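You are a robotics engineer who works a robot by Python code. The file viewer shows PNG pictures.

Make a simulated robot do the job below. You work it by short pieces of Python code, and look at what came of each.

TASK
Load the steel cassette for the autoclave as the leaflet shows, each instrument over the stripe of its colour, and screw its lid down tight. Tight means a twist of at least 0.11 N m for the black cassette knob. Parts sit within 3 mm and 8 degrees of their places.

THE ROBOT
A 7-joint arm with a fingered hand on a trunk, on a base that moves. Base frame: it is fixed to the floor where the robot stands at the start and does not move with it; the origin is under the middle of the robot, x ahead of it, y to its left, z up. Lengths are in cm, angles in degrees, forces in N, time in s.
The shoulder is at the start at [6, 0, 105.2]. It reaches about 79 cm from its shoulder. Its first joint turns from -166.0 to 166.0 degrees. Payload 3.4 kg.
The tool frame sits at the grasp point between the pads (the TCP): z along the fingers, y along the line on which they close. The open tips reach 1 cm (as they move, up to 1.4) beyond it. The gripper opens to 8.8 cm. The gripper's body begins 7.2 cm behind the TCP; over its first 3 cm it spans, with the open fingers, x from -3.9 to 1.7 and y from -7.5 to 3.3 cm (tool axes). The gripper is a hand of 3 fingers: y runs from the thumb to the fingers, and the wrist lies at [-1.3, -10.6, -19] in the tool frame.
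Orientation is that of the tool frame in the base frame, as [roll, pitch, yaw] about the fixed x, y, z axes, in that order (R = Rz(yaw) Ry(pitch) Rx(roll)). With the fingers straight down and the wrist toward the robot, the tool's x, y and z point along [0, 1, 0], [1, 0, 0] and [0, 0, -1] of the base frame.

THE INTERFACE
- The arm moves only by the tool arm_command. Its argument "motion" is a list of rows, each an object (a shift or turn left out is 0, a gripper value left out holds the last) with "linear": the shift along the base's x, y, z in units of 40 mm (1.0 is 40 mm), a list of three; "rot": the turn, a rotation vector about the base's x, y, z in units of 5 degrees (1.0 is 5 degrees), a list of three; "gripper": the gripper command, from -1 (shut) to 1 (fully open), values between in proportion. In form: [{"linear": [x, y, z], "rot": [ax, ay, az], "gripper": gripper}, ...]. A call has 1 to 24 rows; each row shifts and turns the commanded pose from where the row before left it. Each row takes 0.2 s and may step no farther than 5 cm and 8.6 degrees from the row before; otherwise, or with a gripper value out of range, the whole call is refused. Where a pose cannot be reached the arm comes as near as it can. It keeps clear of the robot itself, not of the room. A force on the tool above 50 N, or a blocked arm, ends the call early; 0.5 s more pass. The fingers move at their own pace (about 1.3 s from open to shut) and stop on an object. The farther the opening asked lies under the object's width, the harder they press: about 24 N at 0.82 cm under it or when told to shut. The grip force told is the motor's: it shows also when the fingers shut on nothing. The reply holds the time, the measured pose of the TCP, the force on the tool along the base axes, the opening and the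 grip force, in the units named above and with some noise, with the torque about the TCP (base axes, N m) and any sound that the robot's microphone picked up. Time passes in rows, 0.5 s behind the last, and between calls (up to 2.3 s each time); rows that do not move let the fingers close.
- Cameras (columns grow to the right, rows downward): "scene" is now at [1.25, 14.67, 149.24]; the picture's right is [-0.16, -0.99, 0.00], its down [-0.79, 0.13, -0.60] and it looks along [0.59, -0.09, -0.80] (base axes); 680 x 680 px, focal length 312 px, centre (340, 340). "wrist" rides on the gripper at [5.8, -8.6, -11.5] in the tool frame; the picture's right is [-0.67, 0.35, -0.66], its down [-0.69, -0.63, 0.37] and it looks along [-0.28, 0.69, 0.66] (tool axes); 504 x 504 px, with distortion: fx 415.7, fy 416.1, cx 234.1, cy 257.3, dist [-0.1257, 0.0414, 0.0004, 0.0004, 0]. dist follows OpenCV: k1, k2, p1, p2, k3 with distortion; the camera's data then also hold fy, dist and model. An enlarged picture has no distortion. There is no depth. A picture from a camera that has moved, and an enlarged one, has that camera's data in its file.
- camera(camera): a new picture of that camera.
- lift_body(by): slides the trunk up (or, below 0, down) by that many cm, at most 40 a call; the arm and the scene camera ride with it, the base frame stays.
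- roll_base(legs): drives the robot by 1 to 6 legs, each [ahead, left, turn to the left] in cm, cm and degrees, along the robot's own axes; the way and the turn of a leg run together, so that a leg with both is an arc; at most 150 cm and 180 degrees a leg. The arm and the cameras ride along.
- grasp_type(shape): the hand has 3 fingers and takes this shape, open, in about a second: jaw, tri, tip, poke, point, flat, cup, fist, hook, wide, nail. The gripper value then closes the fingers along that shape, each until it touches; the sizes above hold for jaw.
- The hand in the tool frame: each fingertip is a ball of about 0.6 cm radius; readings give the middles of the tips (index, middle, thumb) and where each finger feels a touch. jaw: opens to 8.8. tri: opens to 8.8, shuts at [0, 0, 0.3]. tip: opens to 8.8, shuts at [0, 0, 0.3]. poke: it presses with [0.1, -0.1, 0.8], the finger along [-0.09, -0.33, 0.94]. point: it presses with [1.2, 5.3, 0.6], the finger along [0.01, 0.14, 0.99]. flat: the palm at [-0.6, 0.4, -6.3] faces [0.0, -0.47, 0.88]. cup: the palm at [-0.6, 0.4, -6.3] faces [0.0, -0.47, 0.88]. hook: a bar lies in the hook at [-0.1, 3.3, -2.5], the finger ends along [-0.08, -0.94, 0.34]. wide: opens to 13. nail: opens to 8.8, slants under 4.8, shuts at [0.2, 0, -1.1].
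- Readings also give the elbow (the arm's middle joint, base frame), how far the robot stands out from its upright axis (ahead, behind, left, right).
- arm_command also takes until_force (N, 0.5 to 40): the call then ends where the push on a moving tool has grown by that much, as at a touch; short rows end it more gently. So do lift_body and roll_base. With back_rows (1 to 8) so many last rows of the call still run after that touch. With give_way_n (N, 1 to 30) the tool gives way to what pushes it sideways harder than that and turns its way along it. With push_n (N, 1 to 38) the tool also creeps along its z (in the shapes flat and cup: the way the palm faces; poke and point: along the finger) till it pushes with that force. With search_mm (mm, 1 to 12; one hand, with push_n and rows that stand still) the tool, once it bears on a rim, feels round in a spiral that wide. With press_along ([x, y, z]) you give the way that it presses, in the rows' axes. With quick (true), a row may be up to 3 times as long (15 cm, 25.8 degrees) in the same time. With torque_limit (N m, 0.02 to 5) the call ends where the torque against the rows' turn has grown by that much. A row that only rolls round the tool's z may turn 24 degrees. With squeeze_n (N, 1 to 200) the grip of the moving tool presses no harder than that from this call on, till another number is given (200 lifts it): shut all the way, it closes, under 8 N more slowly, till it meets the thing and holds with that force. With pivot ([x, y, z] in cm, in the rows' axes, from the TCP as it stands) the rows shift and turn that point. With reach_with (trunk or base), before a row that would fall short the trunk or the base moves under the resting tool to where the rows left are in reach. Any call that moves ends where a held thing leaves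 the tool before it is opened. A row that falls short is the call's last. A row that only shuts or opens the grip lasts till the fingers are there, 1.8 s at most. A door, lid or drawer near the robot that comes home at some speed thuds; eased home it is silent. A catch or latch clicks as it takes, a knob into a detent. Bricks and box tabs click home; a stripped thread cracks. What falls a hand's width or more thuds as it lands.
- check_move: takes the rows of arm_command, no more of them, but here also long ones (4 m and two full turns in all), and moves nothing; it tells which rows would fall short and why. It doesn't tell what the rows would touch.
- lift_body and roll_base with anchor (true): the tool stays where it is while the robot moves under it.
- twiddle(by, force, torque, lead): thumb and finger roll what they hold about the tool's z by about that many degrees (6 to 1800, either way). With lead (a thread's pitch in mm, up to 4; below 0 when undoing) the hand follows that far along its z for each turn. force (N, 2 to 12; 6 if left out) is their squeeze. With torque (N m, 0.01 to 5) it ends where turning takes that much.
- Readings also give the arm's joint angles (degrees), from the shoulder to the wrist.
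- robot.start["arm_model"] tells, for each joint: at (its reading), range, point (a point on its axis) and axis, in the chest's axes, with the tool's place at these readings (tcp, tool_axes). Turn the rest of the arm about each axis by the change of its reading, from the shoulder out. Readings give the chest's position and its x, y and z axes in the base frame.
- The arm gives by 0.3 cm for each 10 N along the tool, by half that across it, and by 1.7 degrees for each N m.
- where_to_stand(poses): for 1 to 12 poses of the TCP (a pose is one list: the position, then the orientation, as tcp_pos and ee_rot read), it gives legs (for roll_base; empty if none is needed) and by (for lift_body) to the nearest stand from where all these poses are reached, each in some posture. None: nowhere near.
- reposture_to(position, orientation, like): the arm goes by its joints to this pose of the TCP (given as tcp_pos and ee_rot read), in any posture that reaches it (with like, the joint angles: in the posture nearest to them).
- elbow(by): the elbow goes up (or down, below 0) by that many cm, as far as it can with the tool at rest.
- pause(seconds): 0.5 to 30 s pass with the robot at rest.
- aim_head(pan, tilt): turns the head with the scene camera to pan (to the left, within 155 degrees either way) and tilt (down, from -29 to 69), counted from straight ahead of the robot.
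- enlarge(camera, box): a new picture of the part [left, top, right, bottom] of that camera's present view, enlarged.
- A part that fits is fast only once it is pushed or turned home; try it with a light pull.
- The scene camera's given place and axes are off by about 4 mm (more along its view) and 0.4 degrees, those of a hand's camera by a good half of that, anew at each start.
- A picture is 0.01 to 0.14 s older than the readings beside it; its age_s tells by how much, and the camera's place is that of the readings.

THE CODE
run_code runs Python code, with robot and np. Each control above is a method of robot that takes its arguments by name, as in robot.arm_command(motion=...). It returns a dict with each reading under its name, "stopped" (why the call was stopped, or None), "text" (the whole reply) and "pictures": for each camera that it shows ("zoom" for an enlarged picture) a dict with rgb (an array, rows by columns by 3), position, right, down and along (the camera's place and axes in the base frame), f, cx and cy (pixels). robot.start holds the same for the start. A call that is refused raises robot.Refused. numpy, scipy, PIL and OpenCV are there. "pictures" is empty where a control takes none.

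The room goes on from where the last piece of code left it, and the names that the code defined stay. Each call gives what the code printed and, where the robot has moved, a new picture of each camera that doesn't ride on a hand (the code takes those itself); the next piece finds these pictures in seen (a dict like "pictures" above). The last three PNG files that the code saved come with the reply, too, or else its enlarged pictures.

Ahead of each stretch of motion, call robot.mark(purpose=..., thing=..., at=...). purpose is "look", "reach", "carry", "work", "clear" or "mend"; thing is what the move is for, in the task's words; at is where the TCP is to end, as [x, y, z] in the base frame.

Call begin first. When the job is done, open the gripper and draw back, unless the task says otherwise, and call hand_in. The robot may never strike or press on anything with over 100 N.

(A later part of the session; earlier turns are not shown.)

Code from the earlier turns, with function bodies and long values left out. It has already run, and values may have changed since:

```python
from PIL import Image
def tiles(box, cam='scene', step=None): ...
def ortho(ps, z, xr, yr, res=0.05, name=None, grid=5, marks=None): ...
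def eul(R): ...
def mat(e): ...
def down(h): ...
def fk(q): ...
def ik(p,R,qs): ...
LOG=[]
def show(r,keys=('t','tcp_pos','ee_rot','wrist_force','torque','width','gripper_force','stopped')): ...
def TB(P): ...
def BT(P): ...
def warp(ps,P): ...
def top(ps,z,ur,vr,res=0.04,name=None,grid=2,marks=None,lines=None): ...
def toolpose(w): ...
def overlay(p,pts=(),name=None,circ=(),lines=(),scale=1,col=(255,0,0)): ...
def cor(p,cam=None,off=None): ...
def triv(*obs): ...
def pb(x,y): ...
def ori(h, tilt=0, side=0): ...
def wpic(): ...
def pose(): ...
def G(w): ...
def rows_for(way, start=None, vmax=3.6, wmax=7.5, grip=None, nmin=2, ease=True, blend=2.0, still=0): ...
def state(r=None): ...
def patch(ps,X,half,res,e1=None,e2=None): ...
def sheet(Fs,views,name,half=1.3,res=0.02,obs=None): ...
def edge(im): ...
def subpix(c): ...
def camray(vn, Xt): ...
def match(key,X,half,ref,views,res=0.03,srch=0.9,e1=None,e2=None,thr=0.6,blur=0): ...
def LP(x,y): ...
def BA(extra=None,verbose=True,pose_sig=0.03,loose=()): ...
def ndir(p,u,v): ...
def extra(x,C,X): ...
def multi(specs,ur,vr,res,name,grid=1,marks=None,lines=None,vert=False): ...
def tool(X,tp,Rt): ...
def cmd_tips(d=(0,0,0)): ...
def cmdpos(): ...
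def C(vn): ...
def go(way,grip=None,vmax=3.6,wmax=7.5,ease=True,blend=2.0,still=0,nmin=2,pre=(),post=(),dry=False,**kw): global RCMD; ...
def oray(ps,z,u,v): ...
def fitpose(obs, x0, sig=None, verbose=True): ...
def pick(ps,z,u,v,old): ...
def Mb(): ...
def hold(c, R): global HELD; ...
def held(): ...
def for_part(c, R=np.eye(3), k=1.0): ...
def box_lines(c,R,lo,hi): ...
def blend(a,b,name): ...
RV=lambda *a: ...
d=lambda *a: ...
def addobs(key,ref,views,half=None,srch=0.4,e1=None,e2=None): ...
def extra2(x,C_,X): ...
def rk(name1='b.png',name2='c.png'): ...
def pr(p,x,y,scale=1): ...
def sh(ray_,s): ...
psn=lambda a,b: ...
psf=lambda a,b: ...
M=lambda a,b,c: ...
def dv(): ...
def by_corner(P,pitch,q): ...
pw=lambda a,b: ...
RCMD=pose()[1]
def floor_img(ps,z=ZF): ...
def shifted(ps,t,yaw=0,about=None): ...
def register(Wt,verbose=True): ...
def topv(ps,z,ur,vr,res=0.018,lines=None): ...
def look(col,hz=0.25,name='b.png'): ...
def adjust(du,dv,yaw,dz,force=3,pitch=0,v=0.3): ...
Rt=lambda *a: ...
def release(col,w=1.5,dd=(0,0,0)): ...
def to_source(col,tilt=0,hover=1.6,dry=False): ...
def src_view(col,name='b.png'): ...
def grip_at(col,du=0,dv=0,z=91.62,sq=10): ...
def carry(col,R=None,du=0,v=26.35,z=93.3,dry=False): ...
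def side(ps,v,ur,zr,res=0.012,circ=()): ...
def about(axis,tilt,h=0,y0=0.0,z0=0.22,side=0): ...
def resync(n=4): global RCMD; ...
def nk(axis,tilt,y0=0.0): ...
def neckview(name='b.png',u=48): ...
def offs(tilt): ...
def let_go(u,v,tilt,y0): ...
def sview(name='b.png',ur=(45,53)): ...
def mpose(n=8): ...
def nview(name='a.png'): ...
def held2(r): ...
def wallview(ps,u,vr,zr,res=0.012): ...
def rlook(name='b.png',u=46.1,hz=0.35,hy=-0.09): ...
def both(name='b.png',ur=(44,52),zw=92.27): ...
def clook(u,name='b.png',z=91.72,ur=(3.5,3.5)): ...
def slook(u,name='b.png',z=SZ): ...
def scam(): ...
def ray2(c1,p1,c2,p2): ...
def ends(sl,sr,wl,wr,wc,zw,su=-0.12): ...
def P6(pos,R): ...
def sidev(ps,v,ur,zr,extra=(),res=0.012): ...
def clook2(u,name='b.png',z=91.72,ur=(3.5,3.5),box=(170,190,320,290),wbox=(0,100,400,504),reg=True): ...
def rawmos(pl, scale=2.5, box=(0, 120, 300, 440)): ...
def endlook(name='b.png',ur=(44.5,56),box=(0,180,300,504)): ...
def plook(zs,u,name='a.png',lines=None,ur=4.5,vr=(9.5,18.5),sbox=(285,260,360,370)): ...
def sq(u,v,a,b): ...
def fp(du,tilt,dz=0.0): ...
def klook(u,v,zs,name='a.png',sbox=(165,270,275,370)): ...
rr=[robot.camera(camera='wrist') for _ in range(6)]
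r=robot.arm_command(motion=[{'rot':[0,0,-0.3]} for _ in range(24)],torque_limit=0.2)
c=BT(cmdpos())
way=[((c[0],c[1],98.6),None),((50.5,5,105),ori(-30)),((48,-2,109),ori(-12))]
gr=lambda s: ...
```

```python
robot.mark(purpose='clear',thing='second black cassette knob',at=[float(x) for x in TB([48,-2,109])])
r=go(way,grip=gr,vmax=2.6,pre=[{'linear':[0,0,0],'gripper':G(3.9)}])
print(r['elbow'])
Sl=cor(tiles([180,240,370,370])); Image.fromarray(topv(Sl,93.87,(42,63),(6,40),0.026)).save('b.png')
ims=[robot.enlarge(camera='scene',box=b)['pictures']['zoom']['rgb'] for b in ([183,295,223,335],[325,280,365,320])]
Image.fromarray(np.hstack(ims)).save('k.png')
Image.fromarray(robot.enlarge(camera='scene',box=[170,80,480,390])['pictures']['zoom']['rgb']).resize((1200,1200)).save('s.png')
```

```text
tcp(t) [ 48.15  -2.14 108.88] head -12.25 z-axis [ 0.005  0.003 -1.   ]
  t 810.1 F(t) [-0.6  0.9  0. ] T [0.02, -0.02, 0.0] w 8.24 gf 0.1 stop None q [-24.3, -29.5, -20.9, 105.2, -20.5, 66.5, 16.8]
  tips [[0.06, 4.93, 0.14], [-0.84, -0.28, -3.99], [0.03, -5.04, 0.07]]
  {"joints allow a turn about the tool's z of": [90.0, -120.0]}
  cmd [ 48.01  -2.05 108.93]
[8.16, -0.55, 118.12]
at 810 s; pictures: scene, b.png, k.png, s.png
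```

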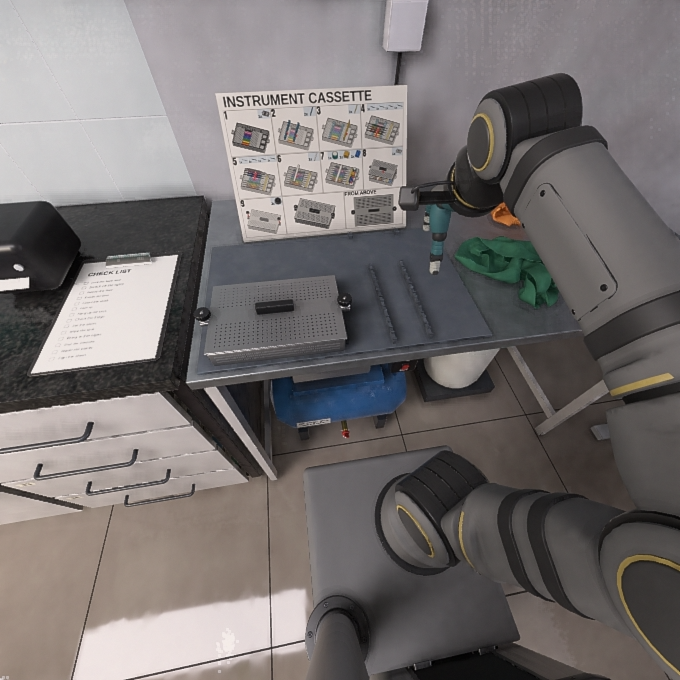

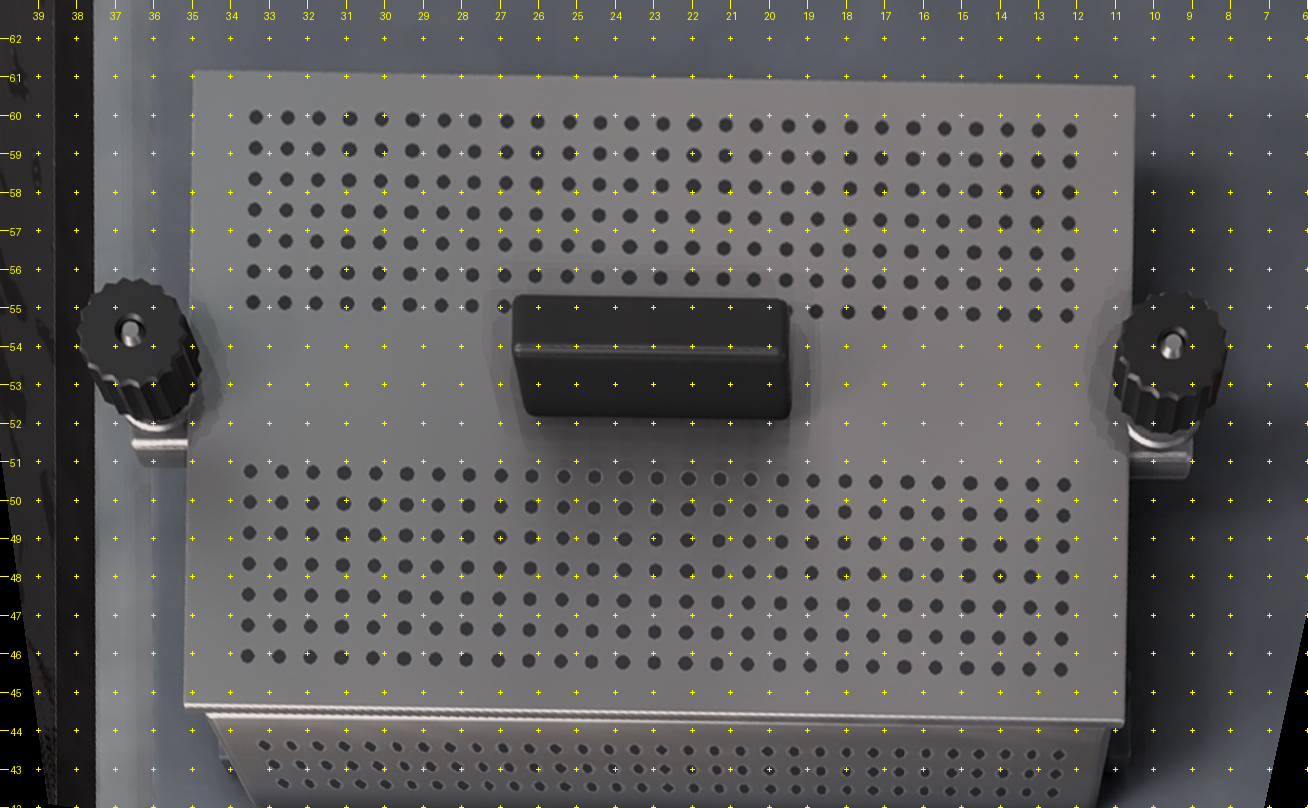

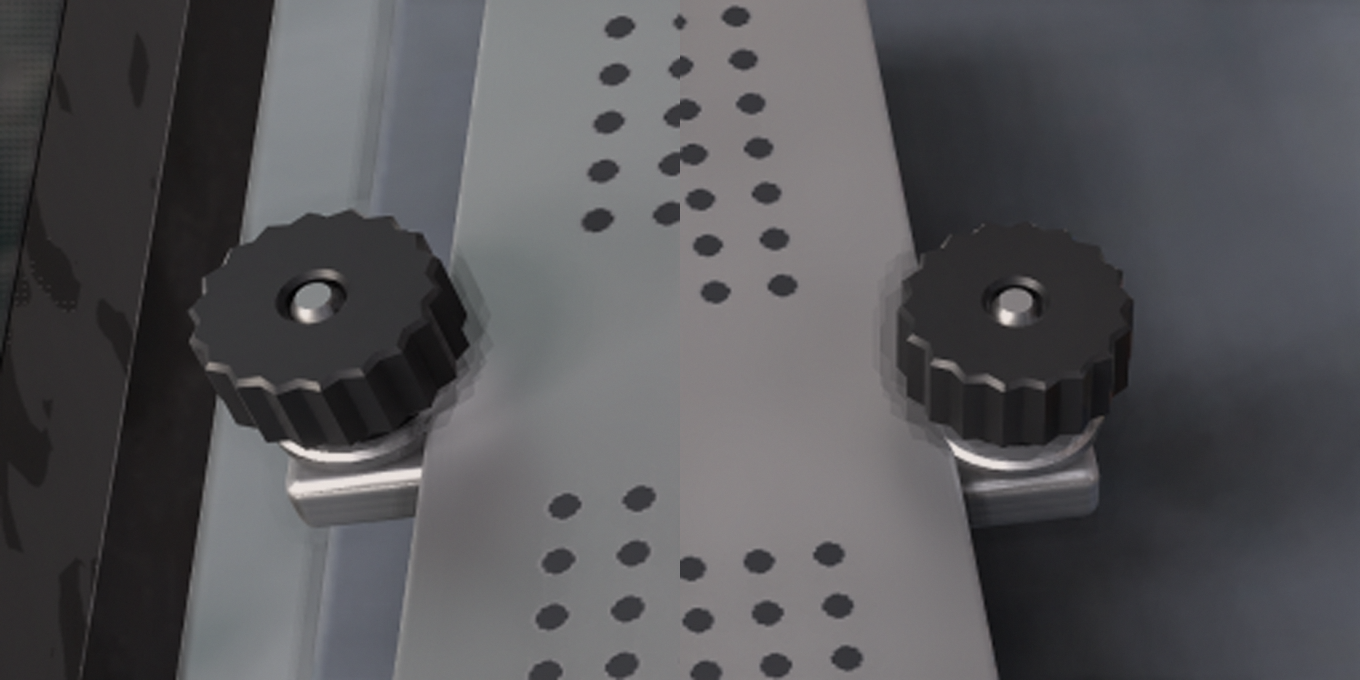

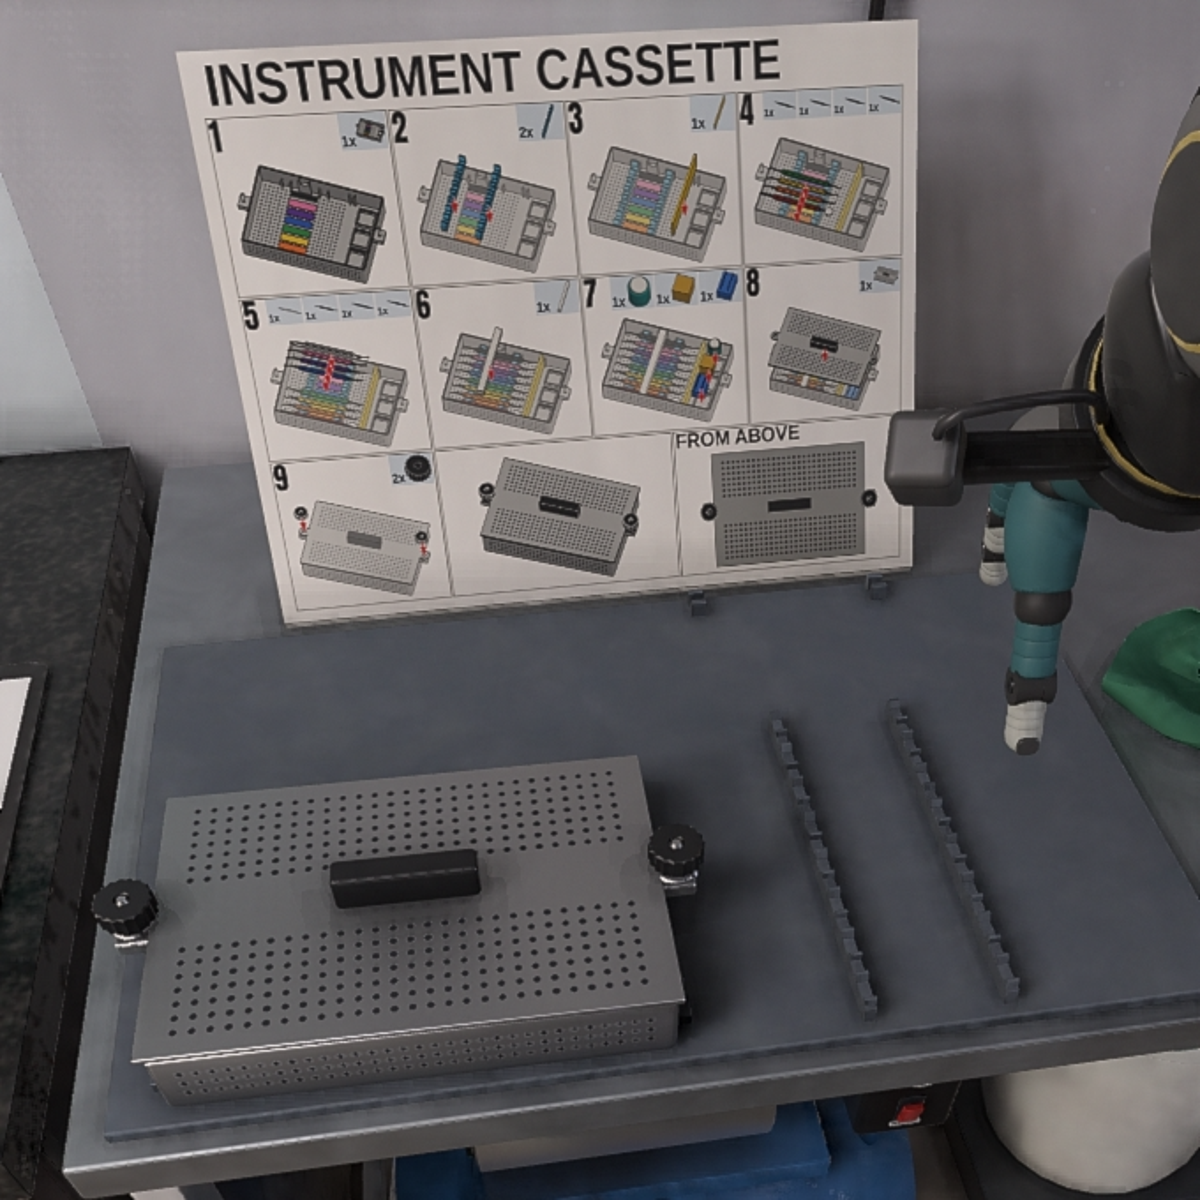

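Request:
hand_in()

```text
Handed in.
```

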